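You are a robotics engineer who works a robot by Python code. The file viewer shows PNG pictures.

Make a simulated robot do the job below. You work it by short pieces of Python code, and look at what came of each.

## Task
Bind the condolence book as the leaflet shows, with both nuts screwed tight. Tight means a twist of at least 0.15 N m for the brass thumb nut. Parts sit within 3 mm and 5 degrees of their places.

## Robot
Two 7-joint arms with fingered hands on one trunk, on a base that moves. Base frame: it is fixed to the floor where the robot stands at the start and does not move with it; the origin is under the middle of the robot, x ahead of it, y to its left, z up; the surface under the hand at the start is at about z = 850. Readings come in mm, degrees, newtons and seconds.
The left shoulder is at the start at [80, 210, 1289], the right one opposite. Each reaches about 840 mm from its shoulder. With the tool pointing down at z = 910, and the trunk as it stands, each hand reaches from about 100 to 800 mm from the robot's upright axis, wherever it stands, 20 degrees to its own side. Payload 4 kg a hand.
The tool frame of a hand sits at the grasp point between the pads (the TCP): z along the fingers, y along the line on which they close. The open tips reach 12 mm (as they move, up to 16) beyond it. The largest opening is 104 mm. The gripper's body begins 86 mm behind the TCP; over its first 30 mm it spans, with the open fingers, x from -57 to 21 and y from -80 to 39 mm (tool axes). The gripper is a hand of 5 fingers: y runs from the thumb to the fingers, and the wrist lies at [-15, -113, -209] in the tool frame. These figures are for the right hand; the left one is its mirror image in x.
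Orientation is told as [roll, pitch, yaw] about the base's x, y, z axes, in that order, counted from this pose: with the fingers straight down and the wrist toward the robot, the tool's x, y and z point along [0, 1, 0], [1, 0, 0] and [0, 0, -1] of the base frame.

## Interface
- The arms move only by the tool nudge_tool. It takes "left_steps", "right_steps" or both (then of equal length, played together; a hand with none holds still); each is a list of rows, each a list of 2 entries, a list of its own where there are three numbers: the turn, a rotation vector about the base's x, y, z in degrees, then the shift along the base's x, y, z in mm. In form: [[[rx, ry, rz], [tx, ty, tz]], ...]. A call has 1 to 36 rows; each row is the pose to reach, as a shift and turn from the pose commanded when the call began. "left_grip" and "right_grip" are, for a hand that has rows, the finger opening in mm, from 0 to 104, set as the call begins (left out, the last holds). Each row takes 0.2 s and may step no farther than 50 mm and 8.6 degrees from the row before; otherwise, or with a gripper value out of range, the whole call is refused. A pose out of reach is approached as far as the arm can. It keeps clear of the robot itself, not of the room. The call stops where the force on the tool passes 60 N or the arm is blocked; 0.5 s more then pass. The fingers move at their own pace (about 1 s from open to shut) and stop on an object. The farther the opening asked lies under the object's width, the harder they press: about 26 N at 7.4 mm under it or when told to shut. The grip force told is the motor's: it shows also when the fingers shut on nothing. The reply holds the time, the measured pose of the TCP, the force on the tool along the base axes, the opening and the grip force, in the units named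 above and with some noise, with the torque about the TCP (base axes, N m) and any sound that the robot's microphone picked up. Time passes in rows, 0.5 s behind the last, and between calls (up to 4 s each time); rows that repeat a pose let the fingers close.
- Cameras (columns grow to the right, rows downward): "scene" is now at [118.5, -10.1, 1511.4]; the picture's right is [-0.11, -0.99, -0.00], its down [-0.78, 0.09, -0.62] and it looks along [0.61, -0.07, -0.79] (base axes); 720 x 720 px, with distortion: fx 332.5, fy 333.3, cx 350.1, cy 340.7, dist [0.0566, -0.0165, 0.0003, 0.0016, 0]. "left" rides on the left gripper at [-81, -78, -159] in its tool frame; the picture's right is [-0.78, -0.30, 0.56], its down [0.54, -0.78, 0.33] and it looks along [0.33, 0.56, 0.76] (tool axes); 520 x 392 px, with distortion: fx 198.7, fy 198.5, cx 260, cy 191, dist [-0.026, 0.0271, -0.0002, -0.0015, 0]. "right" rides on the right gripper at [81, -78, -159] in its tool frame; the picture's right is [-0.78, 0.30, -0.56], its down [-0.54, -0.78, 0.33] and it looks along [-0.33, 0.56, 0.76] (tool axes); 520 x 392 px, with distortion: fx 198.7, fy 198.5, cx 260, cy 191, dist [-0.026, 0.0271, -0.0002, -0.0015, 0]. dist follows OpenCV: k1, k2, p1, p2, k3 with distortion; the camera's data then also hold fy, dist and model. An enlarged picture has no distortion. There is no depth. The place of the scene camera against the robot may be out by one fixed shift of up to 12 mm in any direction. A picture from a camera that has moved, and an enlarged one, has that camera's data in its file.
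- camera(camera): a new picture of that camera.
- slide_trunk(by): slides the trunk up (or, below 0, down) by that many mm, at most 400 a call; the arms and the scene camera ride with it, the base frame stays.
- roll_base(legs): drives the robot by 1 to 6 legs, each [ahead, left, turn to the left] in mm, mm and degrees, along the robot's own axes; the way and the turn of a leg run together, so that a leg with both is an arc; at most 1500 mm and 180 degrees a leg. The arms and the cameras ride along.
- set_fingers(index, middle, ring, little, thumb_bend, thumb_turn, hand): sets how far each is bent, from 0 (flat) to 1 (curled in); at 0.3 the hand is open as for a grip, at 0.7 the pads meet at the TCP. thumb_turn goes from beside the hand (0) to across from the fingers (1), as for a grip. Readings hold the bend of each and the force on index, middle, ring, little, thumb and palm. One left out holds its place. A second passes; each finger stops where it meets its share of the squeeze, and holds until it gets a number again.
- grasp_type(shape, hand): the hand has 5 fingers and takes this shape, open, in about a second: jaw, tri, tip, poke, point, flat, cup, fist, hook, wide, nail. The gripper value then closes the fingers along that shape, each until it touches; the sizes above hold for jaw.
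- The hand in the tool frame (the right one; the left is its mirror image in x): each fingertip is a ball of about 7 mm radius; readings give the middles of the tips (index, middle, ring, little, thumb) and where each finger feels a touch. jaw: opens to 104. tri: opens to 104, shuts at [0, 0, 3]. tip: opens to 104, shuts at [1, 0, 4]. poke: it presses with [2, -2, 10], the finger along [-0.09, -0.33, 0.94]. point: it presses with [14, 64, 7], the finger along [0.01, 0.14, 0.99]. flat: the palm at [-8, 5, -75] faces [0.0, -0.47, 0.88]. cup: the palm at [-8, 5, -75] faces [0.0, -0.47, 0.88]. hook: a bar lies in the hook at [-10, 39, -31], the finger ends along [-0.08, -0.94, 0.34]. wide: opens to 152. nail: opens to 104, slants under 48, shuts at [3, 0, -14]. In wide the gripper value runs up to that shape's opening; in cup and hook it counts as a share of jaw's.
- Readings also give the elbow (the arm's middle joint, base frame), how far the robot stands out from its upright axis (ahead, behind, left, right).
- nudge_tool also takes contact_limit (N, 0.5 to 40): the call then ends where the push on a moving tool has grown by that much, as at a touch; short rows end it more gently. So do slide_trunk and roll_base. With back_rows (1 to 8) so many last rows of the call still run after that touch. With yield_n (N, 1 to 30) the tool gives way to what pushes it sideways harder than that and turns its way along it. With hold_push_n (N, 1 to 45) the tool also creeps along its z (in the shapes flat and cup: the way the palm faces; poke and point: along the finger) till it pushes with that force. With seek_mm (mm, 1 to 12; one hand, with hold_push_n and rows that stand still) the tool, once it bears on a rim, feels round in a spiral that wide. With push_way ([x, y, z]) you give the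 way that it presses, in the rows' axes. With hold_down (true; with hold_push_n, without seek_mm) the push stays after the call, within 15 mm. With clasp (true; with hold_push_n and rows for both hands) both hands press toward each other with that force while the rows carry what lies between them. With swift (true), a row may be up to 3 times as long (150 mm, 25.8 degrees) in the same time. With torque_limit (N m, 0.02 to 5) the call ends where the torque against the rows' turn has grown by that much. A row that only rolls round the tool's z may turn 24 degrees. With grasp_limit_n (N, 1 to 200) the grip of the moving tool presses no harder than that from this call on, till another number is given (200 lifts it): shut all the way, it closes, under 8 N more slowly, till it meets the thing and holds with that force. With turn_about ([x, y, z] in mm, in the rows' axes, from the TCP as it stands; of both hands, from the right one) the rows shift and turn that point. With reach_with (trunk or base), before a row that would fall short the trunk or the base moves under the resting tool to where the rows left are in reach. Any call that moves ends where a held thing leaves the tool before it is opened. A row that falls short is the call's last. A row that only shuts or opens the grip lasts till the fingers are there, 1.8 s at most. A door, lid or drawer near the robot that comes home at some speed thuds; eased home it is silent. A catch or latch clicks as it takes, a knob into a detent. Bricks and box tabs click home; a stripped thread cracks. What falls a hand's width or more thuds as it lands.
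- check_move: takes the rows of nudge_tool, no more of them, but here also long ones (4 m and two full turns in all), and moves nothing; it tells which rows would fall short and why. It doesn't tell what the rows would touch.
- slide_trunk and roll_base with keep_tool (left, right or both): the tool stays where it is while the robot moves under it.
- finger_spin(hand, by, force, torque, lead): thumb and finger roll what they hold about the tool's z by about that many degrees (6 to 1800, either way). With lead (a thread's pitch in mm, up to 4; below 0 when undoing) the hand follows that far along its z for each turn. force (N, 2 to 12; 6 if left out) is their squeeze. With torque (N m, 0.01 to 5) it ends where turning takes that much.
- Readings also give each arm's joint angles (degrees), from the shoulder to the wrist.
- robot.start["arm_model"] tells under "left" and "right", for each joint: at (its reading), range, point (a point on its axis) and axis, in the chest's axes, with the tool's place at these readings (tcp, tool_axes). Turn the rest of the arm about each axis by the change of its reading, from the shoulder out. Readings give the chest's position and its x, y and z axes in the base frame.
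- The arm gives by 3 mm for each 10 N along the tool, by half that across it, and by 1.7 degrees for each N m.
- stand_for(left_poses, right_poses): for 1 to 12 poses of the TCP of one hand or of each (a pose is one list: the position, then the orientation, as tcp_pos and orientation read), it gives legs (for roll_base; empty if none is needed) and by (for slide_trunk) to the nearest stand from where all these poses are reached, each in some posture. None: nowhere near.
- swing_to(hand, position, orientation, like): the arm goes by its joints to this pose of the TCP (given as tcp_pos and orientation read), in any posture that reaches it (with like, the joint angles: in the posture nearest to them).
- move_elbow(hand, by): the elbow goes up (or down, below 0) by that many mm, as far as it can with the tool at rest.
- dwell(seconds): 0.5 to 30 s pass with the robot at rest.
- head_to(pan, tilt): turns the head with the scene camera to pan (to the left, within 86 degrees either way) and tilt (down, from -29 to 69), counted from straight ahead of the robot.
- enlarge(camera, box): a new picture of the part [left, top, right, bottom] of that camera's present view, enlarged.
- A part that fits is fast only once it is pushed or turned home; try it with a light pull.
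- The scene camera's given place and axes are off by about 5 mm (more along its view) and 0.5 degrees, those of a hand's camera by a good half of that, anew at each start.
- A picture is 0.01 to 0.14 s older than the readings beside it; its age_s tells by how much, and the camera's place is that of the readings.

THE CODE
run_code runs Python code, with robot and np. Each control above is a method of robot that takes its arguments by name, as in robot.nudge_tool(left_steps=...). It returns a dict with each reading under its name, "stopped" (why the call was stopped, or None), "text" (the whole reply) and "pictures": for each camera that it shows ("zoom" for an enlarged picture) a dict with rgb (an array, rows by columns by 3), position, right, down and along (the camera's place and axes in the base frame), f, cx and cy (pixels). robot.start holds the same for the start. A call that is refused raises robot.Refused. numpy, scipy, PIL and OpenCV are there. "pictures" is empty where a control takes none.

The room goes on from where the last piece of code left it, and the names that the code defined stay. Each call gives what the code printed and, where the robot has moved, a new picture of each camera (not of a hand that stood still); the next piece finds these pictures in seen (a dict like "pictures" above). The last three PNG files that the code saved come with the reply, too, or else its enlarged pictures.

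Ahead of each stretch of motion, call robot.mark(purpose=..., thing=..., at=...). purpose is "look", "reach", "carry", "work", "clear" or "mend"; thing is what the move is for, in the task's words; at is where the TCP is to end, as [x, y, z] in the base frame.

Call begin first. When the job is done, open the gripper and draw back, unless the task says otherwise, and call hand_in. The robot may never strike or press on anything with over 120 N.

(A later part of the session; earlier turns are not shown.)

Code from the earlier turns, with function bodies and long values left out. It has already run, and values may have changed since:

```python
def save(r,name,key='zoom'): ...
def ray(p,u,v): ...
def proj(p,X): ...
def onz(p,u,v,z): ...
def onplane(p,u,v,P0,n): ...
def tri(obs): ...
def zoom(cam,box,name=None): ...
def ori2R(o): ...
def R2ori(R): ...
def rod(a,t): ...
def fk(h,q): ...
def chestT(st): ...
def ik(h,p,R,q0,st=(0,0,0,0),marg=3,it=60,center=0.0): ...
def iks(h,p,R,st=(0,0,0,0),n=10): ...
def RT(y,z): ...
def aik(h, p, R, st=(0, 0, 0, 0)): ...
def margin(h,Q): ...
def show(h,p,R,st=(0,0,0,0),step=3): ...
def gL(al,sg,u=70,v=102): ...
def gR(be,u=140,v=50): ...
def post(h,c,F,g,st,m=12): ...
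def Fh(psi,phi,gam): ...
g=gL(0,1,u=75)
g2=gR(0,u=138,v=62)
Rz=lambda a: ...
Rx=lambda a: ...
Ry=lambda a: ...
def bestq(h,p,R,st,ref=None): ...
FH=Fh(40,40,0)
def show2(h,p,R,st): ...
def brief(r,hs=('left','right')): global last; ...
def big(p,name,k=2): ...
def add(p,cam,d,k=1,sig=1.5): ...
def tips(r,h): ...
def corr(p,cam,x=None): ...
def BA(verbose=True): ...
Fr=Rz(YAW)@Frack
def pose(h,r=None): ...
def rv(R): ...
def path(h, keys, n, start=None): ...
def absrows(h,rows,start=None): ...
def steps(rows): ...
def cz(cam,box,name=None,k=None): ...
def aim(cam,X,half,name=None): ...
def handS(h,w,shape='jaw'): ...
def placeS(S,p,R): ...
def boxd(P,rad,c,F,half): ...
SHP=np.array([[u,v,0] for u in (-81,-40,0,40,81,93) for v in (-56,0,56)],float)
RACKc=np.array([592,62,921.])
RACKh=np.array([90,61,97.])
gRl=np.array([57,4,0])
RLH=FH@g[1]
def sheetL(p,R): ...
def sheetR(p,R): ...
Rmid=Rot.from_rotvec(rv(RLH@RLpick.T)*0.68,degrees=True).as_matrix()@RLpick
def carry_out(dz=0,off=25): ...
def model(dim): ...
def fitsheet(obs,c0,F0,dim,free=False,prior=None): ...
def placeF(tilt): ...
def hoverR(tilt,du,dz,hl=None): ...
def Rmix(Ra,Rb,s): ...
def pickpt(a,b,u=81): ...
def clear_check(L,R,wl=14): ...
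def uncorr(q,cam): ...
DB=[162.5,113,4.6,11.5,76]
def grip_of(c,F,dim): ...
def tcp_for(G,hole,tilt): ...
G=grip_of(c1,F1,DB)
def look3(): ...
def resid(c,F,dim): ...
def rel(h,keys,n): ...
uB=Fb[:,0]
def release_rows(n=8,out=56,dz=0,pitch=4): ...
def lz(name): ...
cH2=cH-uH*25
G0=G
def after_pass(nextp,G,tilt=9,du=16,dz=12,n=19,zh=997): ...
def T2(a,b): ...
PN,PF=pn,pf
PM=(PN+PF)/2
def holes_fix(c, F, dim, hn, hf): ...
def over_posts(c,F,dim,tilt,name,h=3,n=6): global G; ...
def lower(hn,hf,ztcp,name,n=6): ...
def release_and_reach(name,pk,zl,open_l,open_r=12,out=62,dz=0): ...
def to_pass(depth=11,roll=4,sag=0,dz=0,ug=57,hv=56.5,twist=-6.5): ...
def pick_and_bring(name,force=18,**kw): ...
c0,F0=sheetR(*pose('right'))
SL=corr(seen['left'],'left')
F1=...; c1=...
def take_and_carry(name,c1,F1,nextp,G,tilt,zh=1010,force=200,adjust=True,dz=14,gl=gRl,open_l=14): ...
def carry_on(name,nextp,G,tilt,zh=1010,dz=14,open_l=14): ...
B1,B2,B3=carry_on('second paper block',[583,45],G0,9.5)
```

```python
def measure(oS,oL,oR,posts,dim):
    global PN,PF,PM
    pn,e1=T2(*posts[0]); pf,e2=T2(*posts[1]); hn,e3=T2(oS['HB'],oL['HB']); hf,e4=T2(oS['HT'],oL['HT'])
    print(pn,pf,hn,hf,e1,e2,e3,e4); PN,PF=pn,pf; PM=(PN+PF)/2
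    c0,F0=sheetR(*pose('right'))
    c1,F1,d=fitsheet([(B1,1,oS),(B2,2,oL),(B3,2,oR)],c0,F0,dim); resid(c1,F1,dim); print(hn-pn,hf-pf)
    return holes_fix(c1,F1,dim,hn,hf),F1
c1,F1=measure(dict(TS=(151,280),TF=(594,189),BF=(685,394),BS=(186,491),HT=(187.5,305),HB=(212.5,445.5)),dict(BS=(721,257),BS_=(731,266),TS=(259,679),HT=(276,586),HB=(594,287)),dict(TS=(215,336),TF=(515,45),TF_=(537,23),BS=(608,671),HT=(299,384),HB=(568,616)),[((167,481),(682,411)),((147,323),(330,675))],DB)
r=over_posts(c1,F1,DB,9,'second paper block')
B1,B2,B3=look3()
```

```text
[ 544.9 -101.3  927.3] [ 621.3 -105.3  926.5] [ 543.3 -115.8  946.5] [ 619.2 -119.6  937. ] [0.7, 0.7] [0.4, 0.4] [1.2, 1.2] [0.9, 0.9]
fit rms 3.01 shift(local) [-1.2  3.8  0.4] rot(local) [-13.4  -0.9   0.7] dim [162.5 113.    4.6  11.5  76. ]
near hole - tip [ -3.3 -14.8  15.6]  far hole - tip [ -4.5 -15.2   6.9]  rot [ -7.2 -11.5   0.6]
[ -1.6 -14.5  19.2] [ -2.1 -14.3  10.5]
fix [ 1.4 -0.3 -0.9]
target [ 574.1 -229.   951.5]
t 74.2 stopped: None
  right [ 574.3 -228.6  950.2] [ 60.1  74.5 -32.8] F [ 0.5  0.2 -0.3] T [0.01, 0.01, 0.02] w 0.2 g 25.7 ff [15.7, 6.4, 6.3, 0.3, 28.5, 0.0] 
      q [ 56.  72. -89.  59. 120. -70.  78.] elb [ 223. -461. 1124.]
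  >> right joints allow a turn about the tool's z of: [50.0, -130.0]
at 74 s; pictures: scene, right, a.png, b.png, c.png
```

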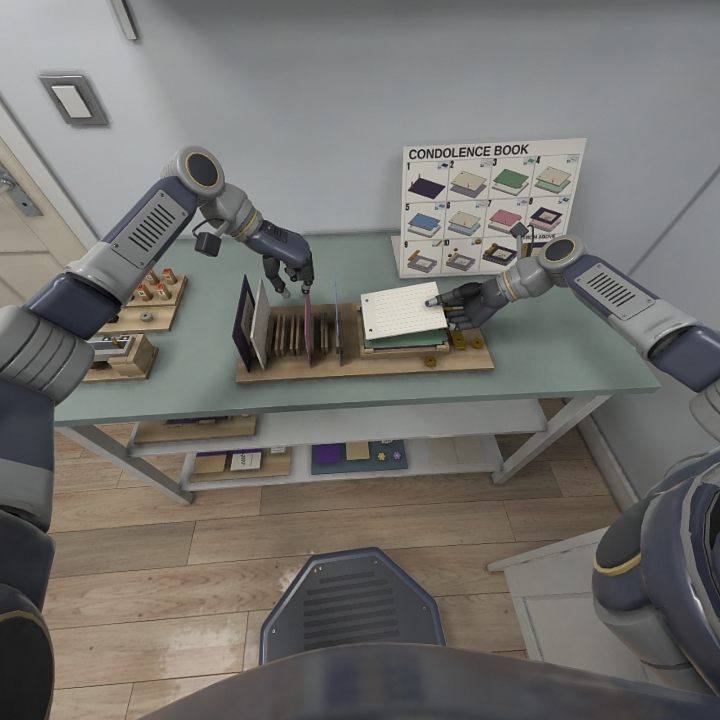

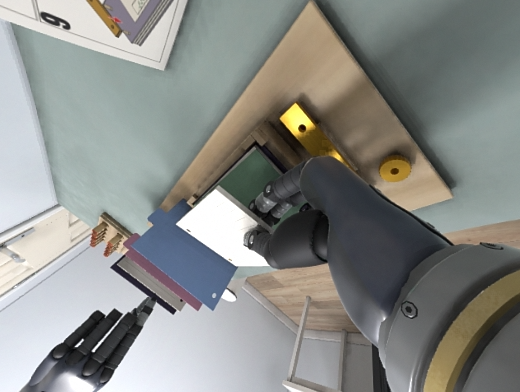

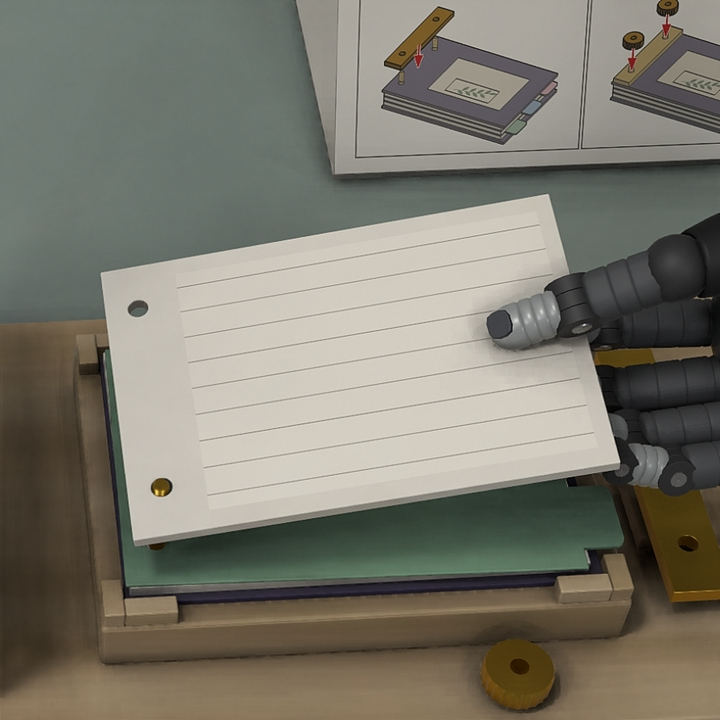

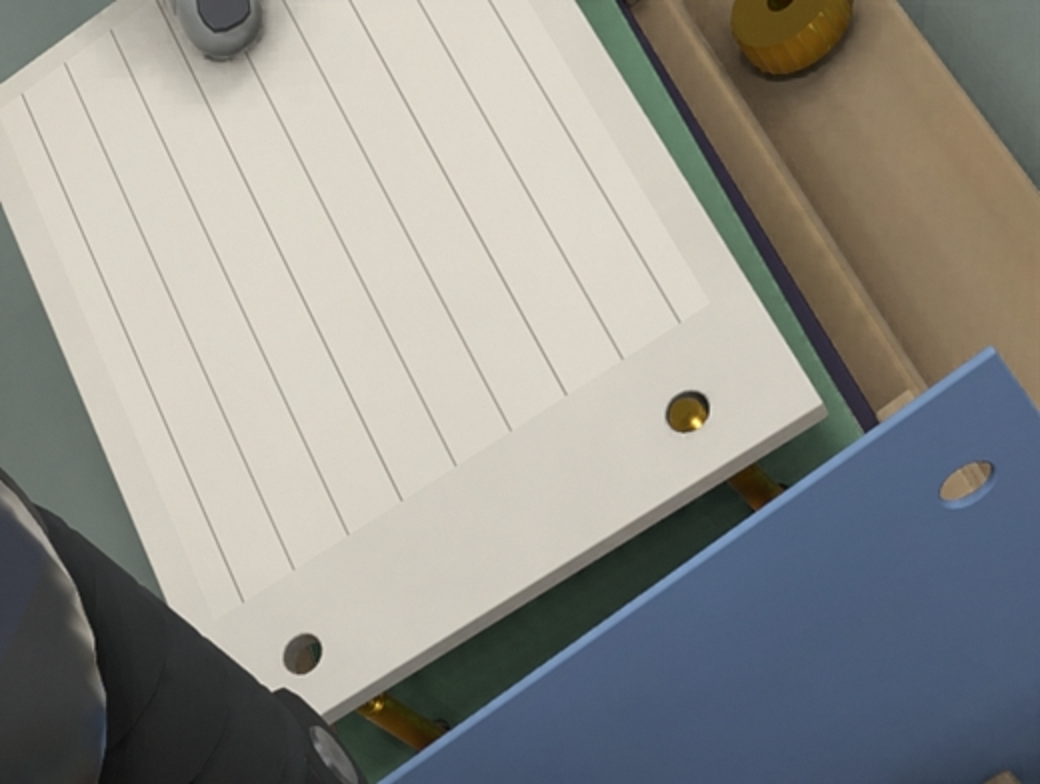

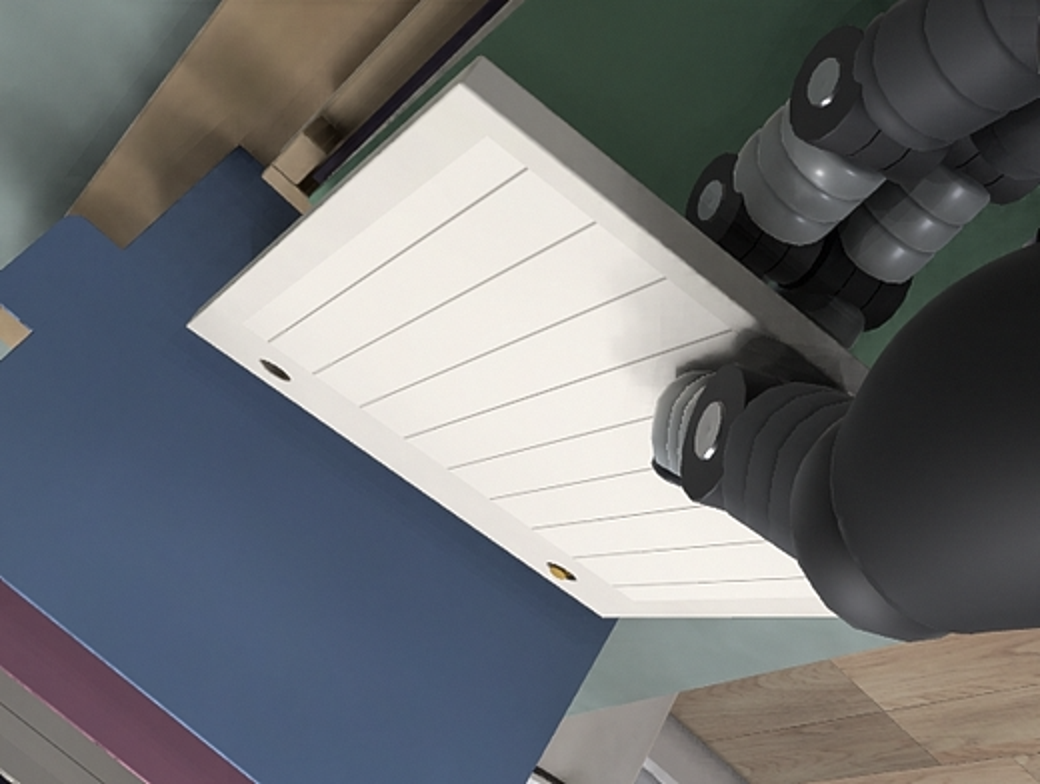

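```python
oS=dict(TS=(101,272),TF=(549,194),BF=(621,463),BS=(135,540),HT=(138,308),HB=(162,487))
oL=dict(BS=(820,402),BS_=(828,413),HT=(302,653),HB=(687,411))
oR=dict(TS=(188,325),TF=(463,80),TF_=(481,56),BS=(604,617),HT=(275,370),HB=(561,572))
hn,e3=T2(oS['HB'],oL['HB']); hf,e4=T2(oS['HT'],oL['HT']); print(hn-PN,hf-PF,e3,e4)
c0,F0=sheetR(*pose('right'))
c1,F1,d=fitsheet([(B1,1,oS),(B2,2,oL),(B3,2,oR)],c0,F0,DB); resid(c1,F1,DB); c1=holes_fix(c1,F1,DB,hn,hf); resid(c1,F1,DB)
print(last['right_fingertips'])
```

```text
[-0.7 -0.5 -1.9] [-1.4  1.6  9.7] [1.1, 1.1] [0.8, 0.8]
fit rms 2.4 shift(local) [-0.7  3.1 -0.9] rot(local) [-6.1 -2.8  0.7] dim [162.5 113.    4.6  11.5  76. ]
near hole - tip [-0.5 -0.8 -5.6]  far hole - tip [-1.6  0.2  4.8]  rot [  7.3 -10.5   0.3]
fix [ 0.5 -0.  -0.2]
near hole - tip [ 0.  -0.8 -5.7]  far hole - tip [-1.   0.2  4.6]  rot [  7.3 -10.5   0.3]
[[11.0, 5.6, 2.8], [-8.1, 5.1, 4.6], [-26.7, 3.8, 0.8], [-42.5, 3.0, -11.8], [-2.0, -8.8, 2.4]]
at 74 s; pictures: none, as the robot has not moved
```

```python
G=grip_of(c1,F1,DB); Rt=placeF(10)@Rx(1.0)@G[1].T; pT=PM+[0,0,-5]-Rt@G[0]; print(pT,pose('right')[0],rv(Rt@pose('right')[1].T))
robot.mark(purpose='carry',thing='second paper block',at=pT.round().tolist())
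r=robot.nudge_tool(right_steps=path('right',[(5,pT,Rt)],5),contact_limit=3); brief(r,['right']); print(r['right_fingertips'])
B1,B2,B3=look3()
```

```text
[ 575.6 -228.5  944.7] [ 574.3 -228.6  950.2] [ 0.9  6.2 -0.8]
t 75.5 stopped: None
  right [ 575.8 -228.8  946. ] [ 45.5  79.9 -48. ] F [-0.7  0.9  0.6] T [-0.04, 0.0, -0.02] w 0.2 g 26.1 ff [13.7, 7.4, 5.0, 0.7, 26.3, 0.1] 
      q [ 53.  73. -90.  55. 123. -74.  81.] elb [ 234. -452. 1132.]
  >> right joints allow a turn about the tool's z of: [40.0, -130.0]
[[11.2, 4.2, 3.5], [-9.4, 4.1, 3.0], [-27.7, 2.4, 0.8], [-42.8, 2.6, -12.5], [-3.1, -10.3, 3.3]]
at 76 s; pictures: scene, right, a.png, b.png, c.png
```

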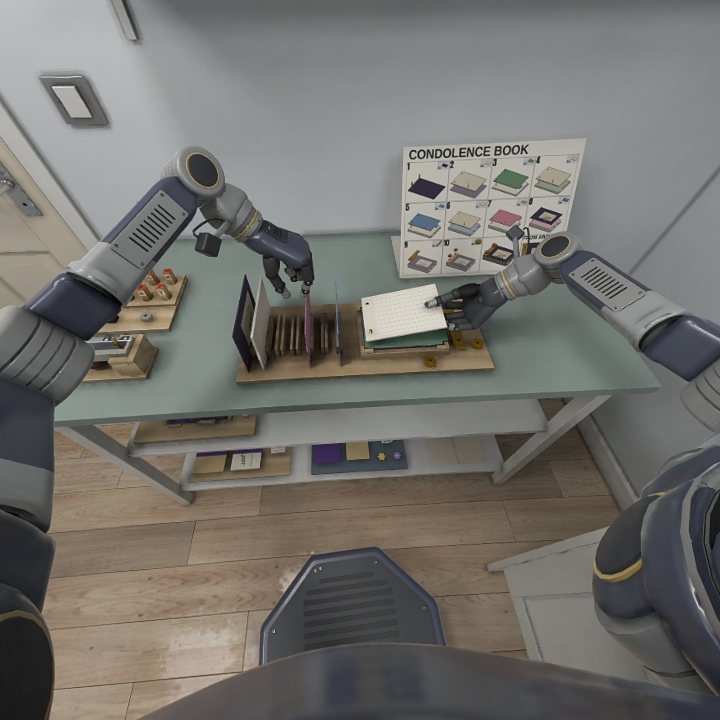

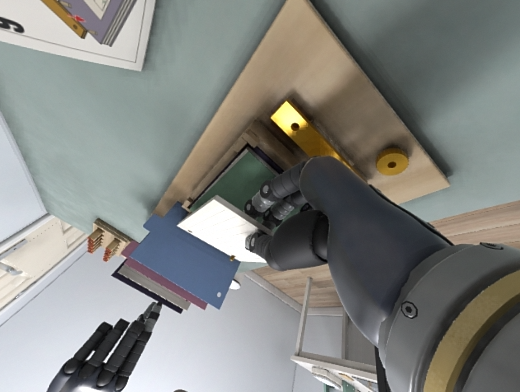

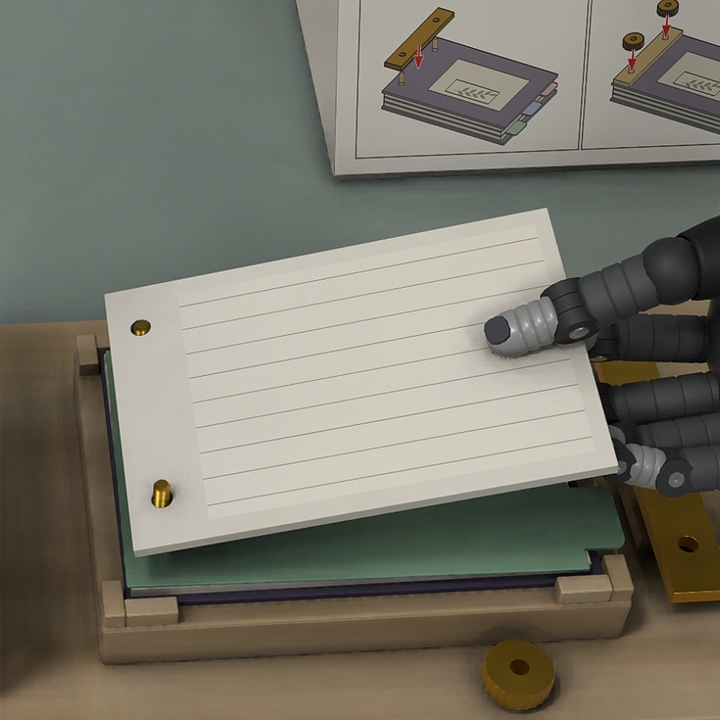

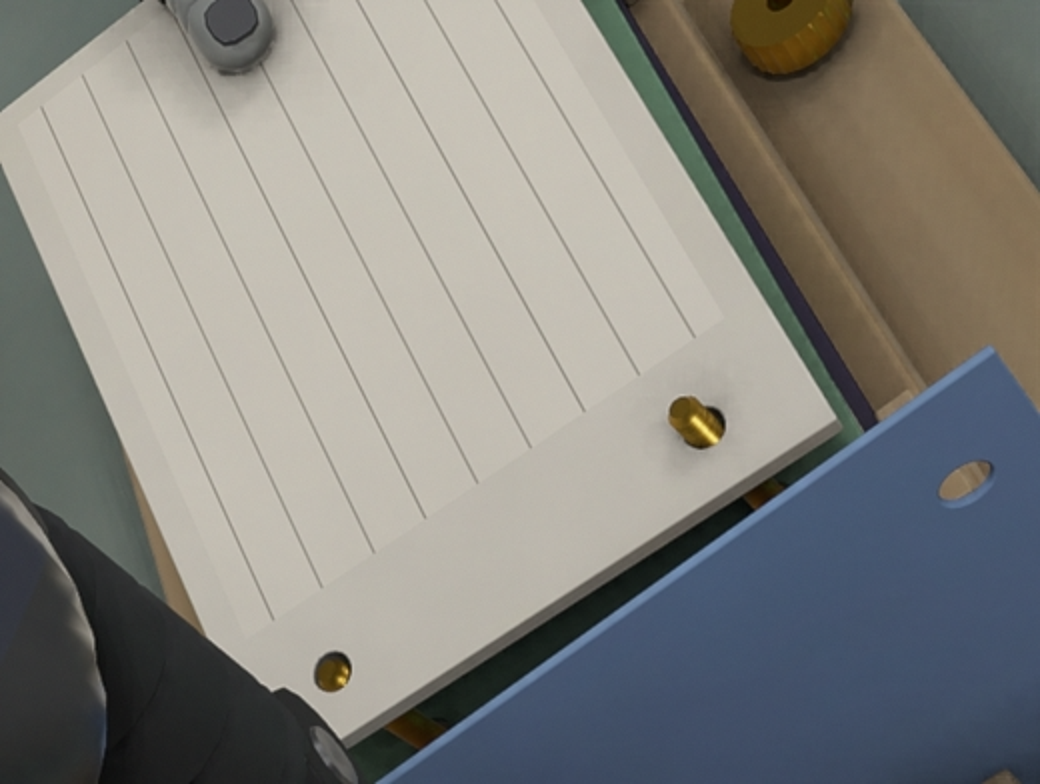

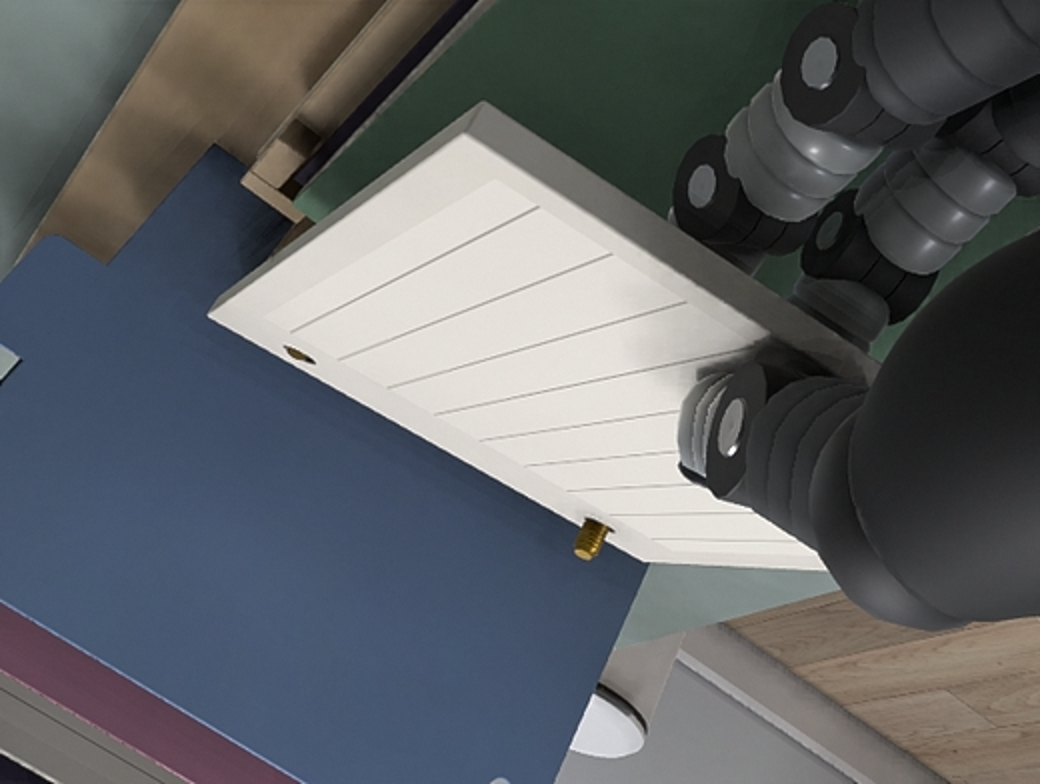

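```python
p0,Rr=pose('right'); Rt=rod(uB,np.radians(-3))@Rr
robot.mark(purpose='carry',thing='second paper block',at=(p0+[0,0,-6]).round().tolist())
r=robot.nudge_tool(right_steps=path('right',[(3,p0+[0.3,0,-6],Rt)],3),contact_limit=3); brief(r,['right']); print(r['right_fingertips'])
B1=aim('scene',PM+[0,-75,10],60,'a.png')
```

```text
t 76.5 stopped: None
  right [ 576.7 -228.7  939.5] [ 29.4  81.5 -63.8] F [0.8 0.3 0.9] T [-0.01, -0.02, -0.06] w 0.2 g 26.4 ff [13.0, 6.9, 1.8, 0.1, 21.2, 0.0] 
      q [ 52.  73. -91.  52. 124. -76.  82.] elb [ 244. -448. 1131.]
  >> right joints allow a turn about the tool's z of: [40.0, -130.0]
[[0.6, 7.7, 3.9], [-11.8, 3.5, 2.8], [-27.4, -0.2, -0.6], [-42.8, 2.0, -12.3], [-1.5, -6.3, 2.3]]
at 77 s; pictures: scene, right, a.png
```

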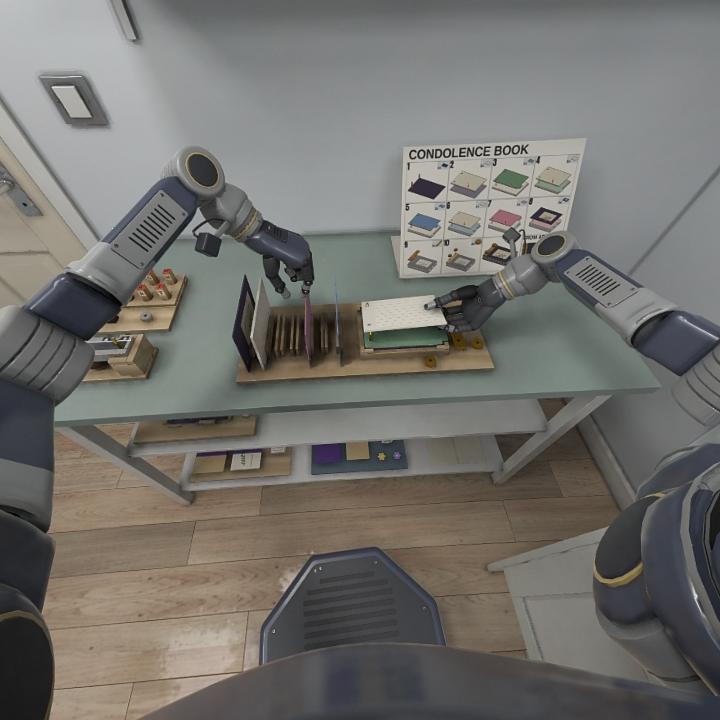

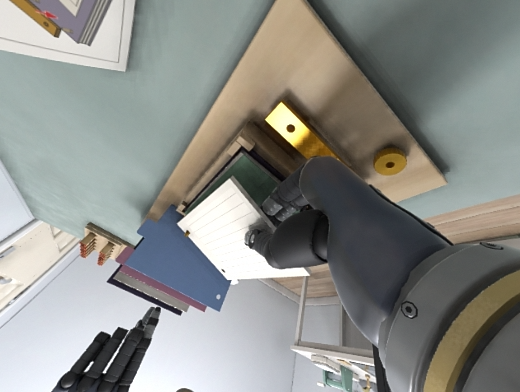

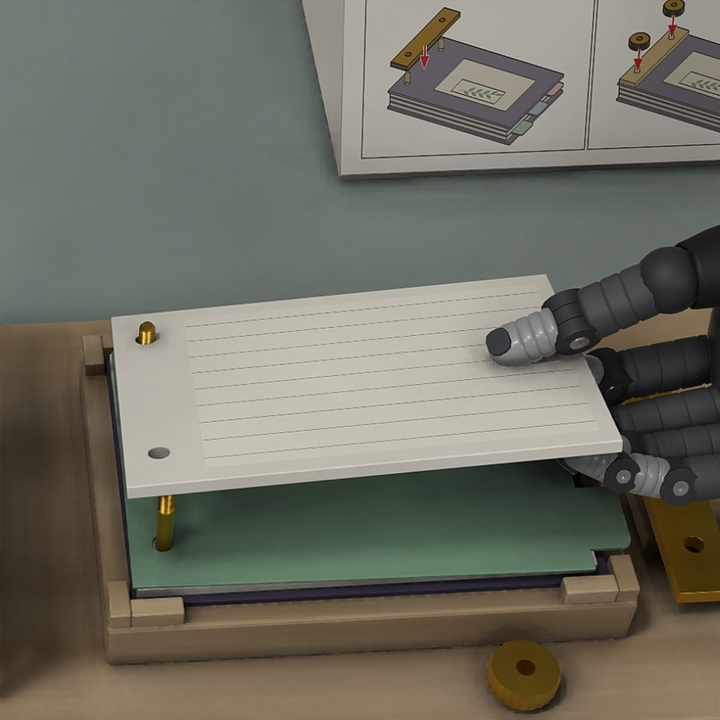

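```python
print(last['right_bend'],last['right_finger forces'],last['text'][-900:])
rr=robot.camera(camera='right'); print(rr['text'],rr['taken'])
B1,B2,B3=look3()
```

```text
[0.69, 0.71, 0.72, 0.72, 0.7, 1.0] [13.0, 6.9, 1.8, 0.1, 21.2, 0.0] 29.4, 81.5, -63.8]
right_contact_force: [0.8, 0.3, 0.9]
right_torque: [-0.01, -0.02, -0.06]
right_width: 0.2
right_grip_force: 26.4
right_shape: jaw
right_bend: [0.69, 0.71, 0.72, 0.72, 0.7, 1.0]
right_finger forces: [13.0, 6.9, 1.8, 0.1, 21.2, 0.0]
right_fingertips: [[0.6, 7.7, 3.9], [-11.8, 3.5, 2.8], [-27.4, -0.2, -0.6], [-42.8, 2.0, -12.3], [-1.5, -6.3, 2.3]]
right_touch: [[1.9, 4.1, 4.4], [-11.0, -1.2, 3.3], [-25.0, -6.2, -1.2], -, [-2.0, -3.2, 3.6]]
right_joint angles: [51.5, 72.9, -90.6, 51.7, 123.6, -76.1, 82.1]
right_elbow: [243.6, -448.0, 1130.9]
right joints allow a turn about the tool's z of: [40.0, -130.0]
trunk travel left (down, up): [-594.0, 246.0]
robot x, y, heading: [1.4, 1.0, 0.0]
stands out: [655.0, 270.0, 390.0, 515.0]
chest position: [3.0, -1.8, 1219.6]
chest axes: [[1.0, -0.0001, -0.0036], [0.0001, 1.0, 0.0007], [0.0036, -0.0007, 1.0]]
head pan, tilt: [-6.4, 51.7]
taken
at 77 s; pictures: a.png, b.png, c.png
```

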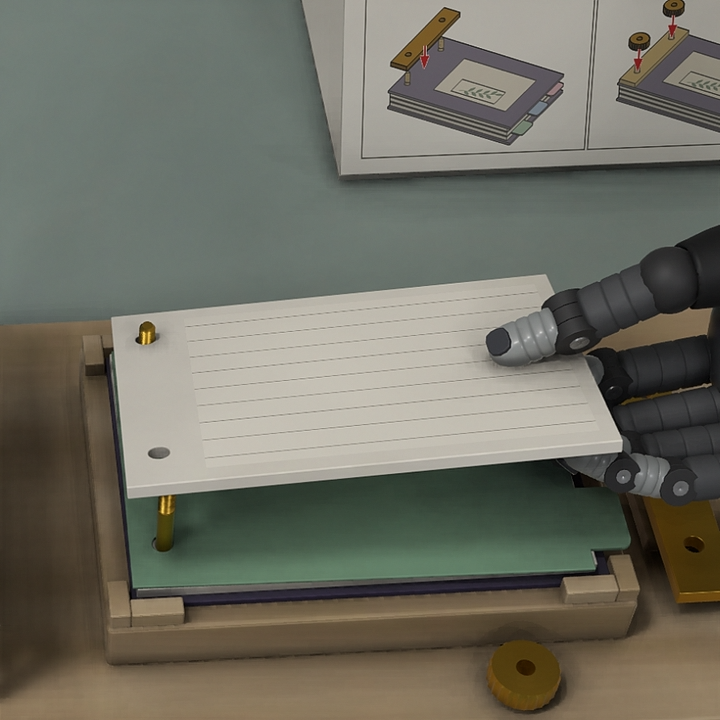

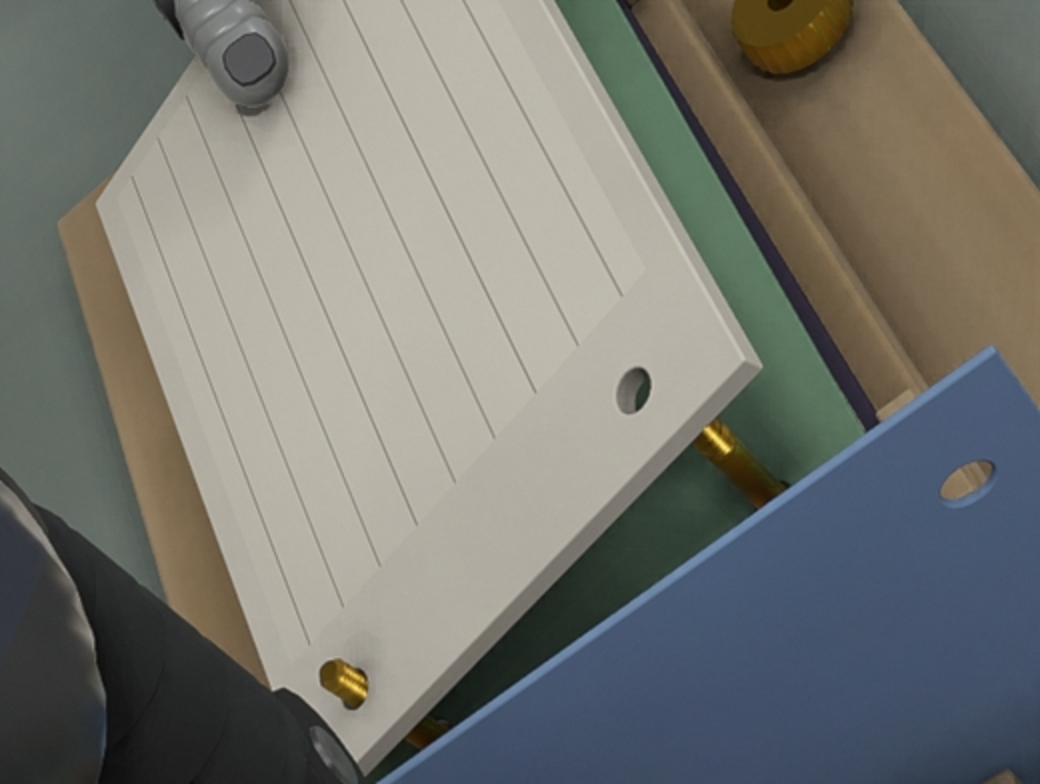

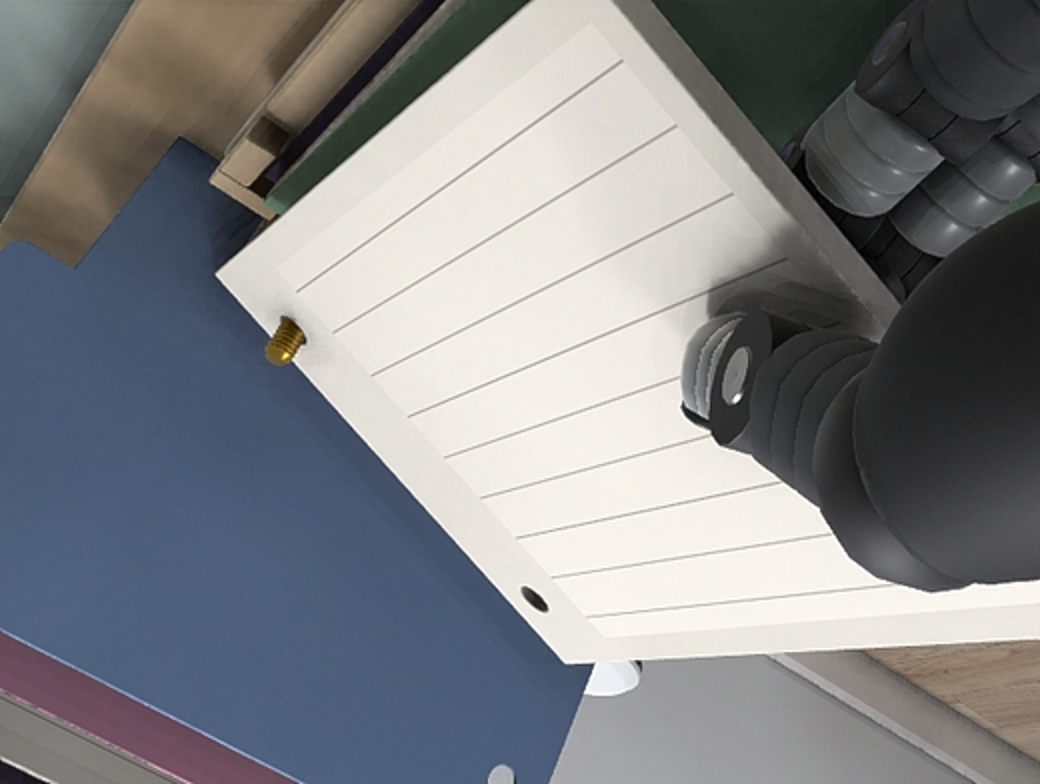

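```python
oS=dict(TS=(112,317),TF=(546,274),BF=(623,442),BS=(127,488),HB=(159,453))
oL=dict(BS=(748,360),BS_=(762,366),TF=(96,203),HB=(633,390))
oR=dict(TS=(216,274),BS=(566,663),HB=(535,599))
c0,F0=sheetR(*pose('right'))
c1,F1,d=fitsheet([(B1,1,oS),(B2,2,oL),(B3,2,oR)],c0,F0,DB); resid(c1,F1,DB)
robot.mark(purpose='mend',thing='second paper block',at=pose('right')[0].round().tolist())
r=robot.set_fingers(hand='right',middle=0.695,ring=0.68,little=0.68); brief(r,['right']); print(r['right_fingertips'],r['right_bend'])
B1,B2,B3=look3()
```

```text
fit rms 2.18 shift(local) [-1.   2.   3.2] rot(local) [-19.8   2.6  -0.3] dim [162.5 113.    4.6  11.5  76. ]
near hole - tip [1.  3.1 9.8]  far hole - tip [-2.5  0.3 -9.8]  rot [-15.6  -4.7  -1.5]
t 77.8 stopped: None
  right [ 576.7 -229.   939.7] [ 29.3  81.4 -64. ] F [0.3 0.2 1. ] T [-0.03, -0.03, 0.01] w 0.2 g 22.3 ff [15.5, 5.0, 2.0, 0.0, 22.0, 0.0] 
      q [ 51.  73. -91.  52. 124. -76.  82.] elb [ 243. -449. 1133.]
[[1.2, 9.8, 4.1], [-13.8, 7.0, 5.1], [-28.0, 4.4, 1.8], [-42.4, 13.2, -11.9], [-0.7, -4.6, 1.4]] [0.67, 0.69, 0.7, 0.68, 0.72, 1.0]
at 78 s; pictures: scene, a.png, b.png, c.png
```

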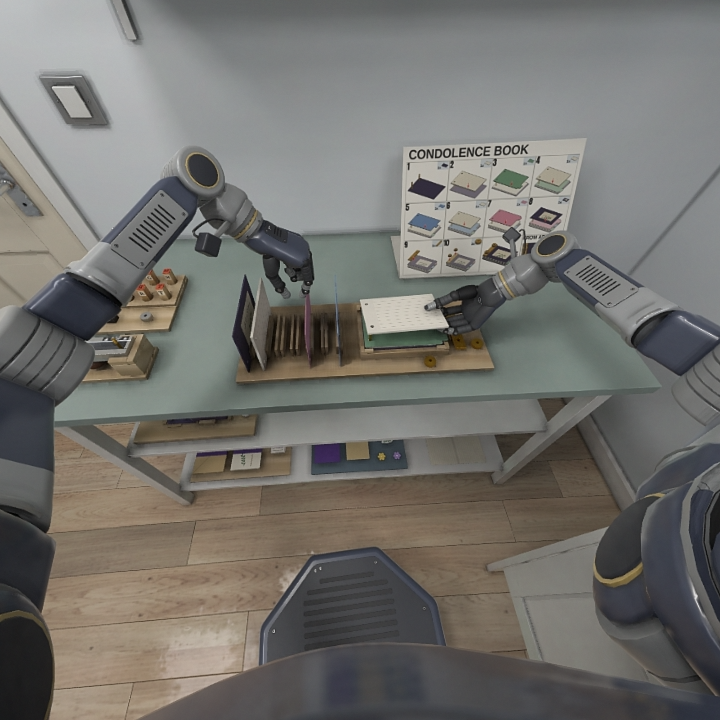

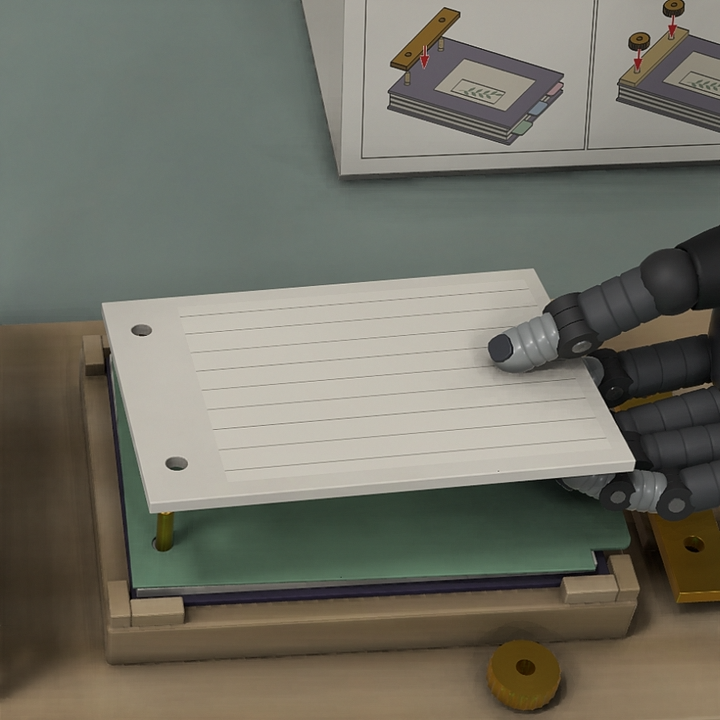

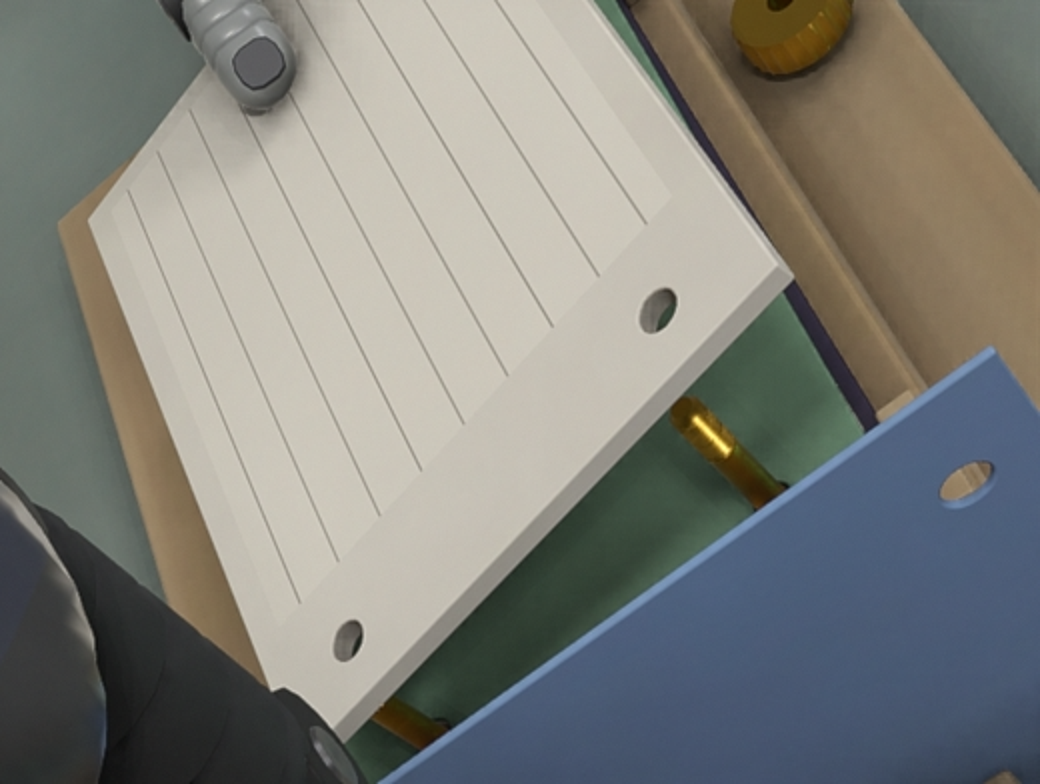

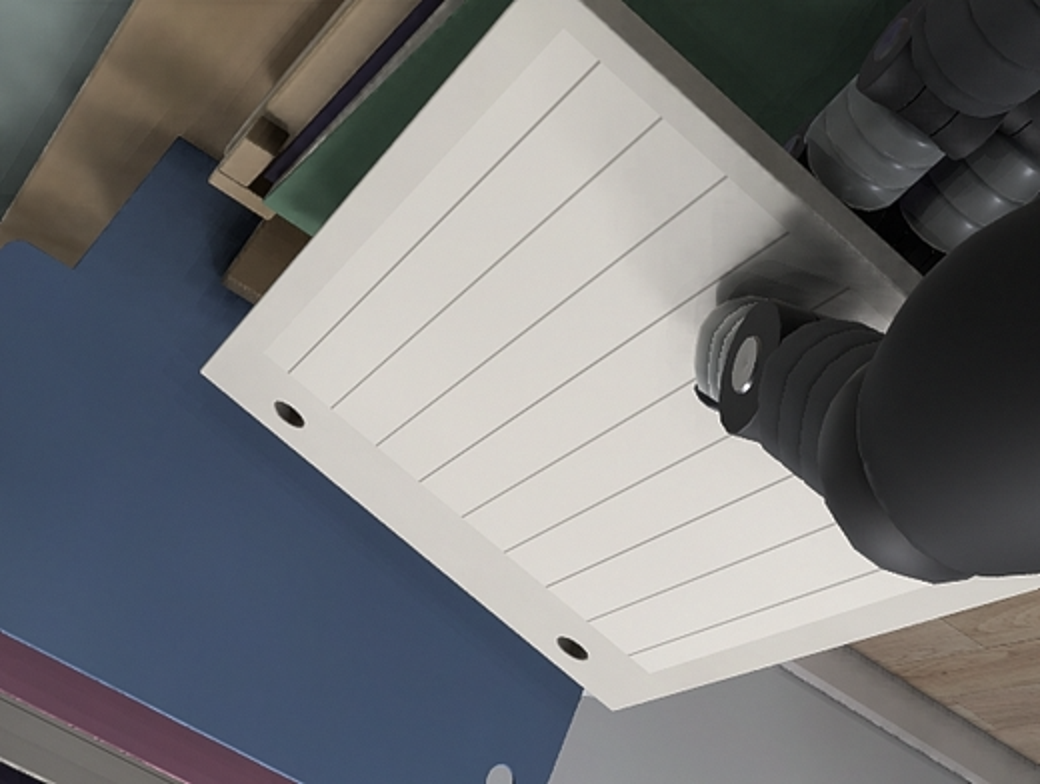

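```python
oS=dict(TS=(102,302),TF=(534,268),BF=(636,460),BS=(150,504),HT=(141.5,330.5),HB=(176.5,463.5))
oL=dict(BS=(780,268),BS_=(794,276),TF=(88,219),HT=(347,640),HB=(658,310))
oR=dict(TS=(201,372),BS=(613,711),HT=(289,414),HB=(573,648))
hn,e3=T2(oS['HB'],oL['HB']); hf,e4=T2(oS['HT'],oL['HT']); print(hn-PN,hf-PF,e3,e4)
c0,F0=sheetR(*pose('right'))
c1,F1,d=fitsheet([(B1,1,oS),(B2,2,oL),(B3,2,oR)],c0,F0,DB); c1=holes_fix(c1,F1,DB,hn,hf); resid(c1,F1,DB)
G=grip_of(c1,F1,DB); pT,RT_=tcp_for(G,PM+[0,0,3],8.5); print(pT,pose('right')[0],rv(RT_@pose('right')[1].T))
rows=path('right',[(6,pT,RT_)],6)
for p,R in absrows('right',rows):
    F=R@G[1]; h=p+R@G[0]; P,rad=placeS(handS('right',4),p,R); print(h-38*F[:,1]-PN,h+38*F[:,1]-PF,(P[:,2]-rad).min().round())
print(robot.check_move(right_steps=rows)['text'])
```

```text
[-8.  -1.3 19.3] [-9.   3.3  6.9] [1.1, 1.1] [1.1, 1.1]
fit rms 2.26 shift(local) [-0.1 -2.2  6.6] rot(local) [-13.6   7.9   4.1] dim [162.5 113.    4.6  11.5  76. ]
fix [ 0.7 -0.7 -1.4]
near hole - tip [-8.6 -1.1 14.5]  far hole - tip [-10.    3.2   2.6]  rot [-9.6  0.3  3.4]
[ 577.6 -227.6  954.6] [ 576.7 -229.   939.7] [-9.4 -9.4 -2.7]
[-8.1 -0.9 13.6] [-9.4  3.1  2.6] 896.0
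[-6.7 -0.3 11.3] [-7.7  2.6  2.6] 899.0
[-4.7  0.1  8.4] [-5.4  1.9  2.7] 903.0
[-2.5  0.3  5.6] [-3.  1.  3.] 907.0
[-0.5  0.2  3.4] [-1.   0.2  3.2] 910.0
[0.3 0.1 2.6] [-0.3 -0.1  3.4] 911.0
every row is in reach
right fingertips at the last pose, as now bent (base frame): [[581.0, -227.0, 944.0], [566.0, -224.0, 943.0], [551.0, -225.0, 943.0], [538.0, -240.0, 935.0], [575.0, -224.0, 958.0]]
at 78 s; pictures: scene
```

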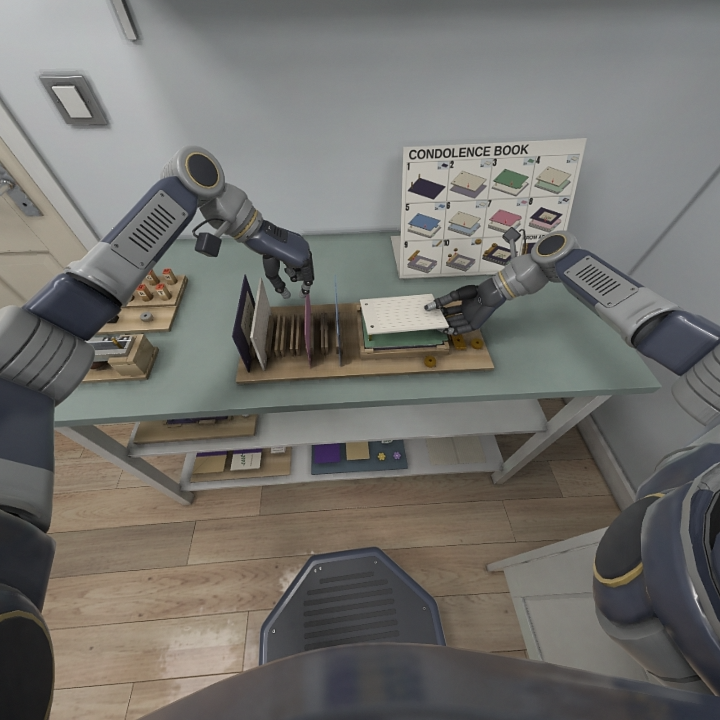

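```python
pT,RT_=tcp_for(G,PM+[0,0,6],8.5)
robot.mark(purpose='mend',thing='second paper block',at=pT.round().tolist())
r=robot.nudge_tool(right_steps=path('right',[(6,pT,RT_)],6)); brief(r,['right']); print(r['right_fingertips'],r['right_bend'])
B1,B2,B3=look3()
```

```text
t 79.4 stopped: None
  right [ 577.9 -228.2  956.9] [ 41.8  68.7 -54.4] F [-0.2  0.3 -0.7] T [-0.01, 0.0, -0.02] w 0.2 g 21.8 ff [15.4, 6.2, 0.1, 0.0, 20.7, 0.1] 
      q [ 58.  78. -94.  68. 116. -63.  90.] elb [ 216. -466. 1156.]
  >> right joints allow a turn about the tool's z of: [60.0, -150.0]
[[1.2, 9.8, 4.1], [-12.5, 8.5, 4.1], [-29.6, 9.2, 3.1], [-42.6, 13.0, -12.1], [-2.1, -4.3, 1.2]] [0.67, 0.69, 0.67, 0.68, 0.72, 1.0]
at 79 s; pictures: scene, right, a.png, b.png, c.png
```

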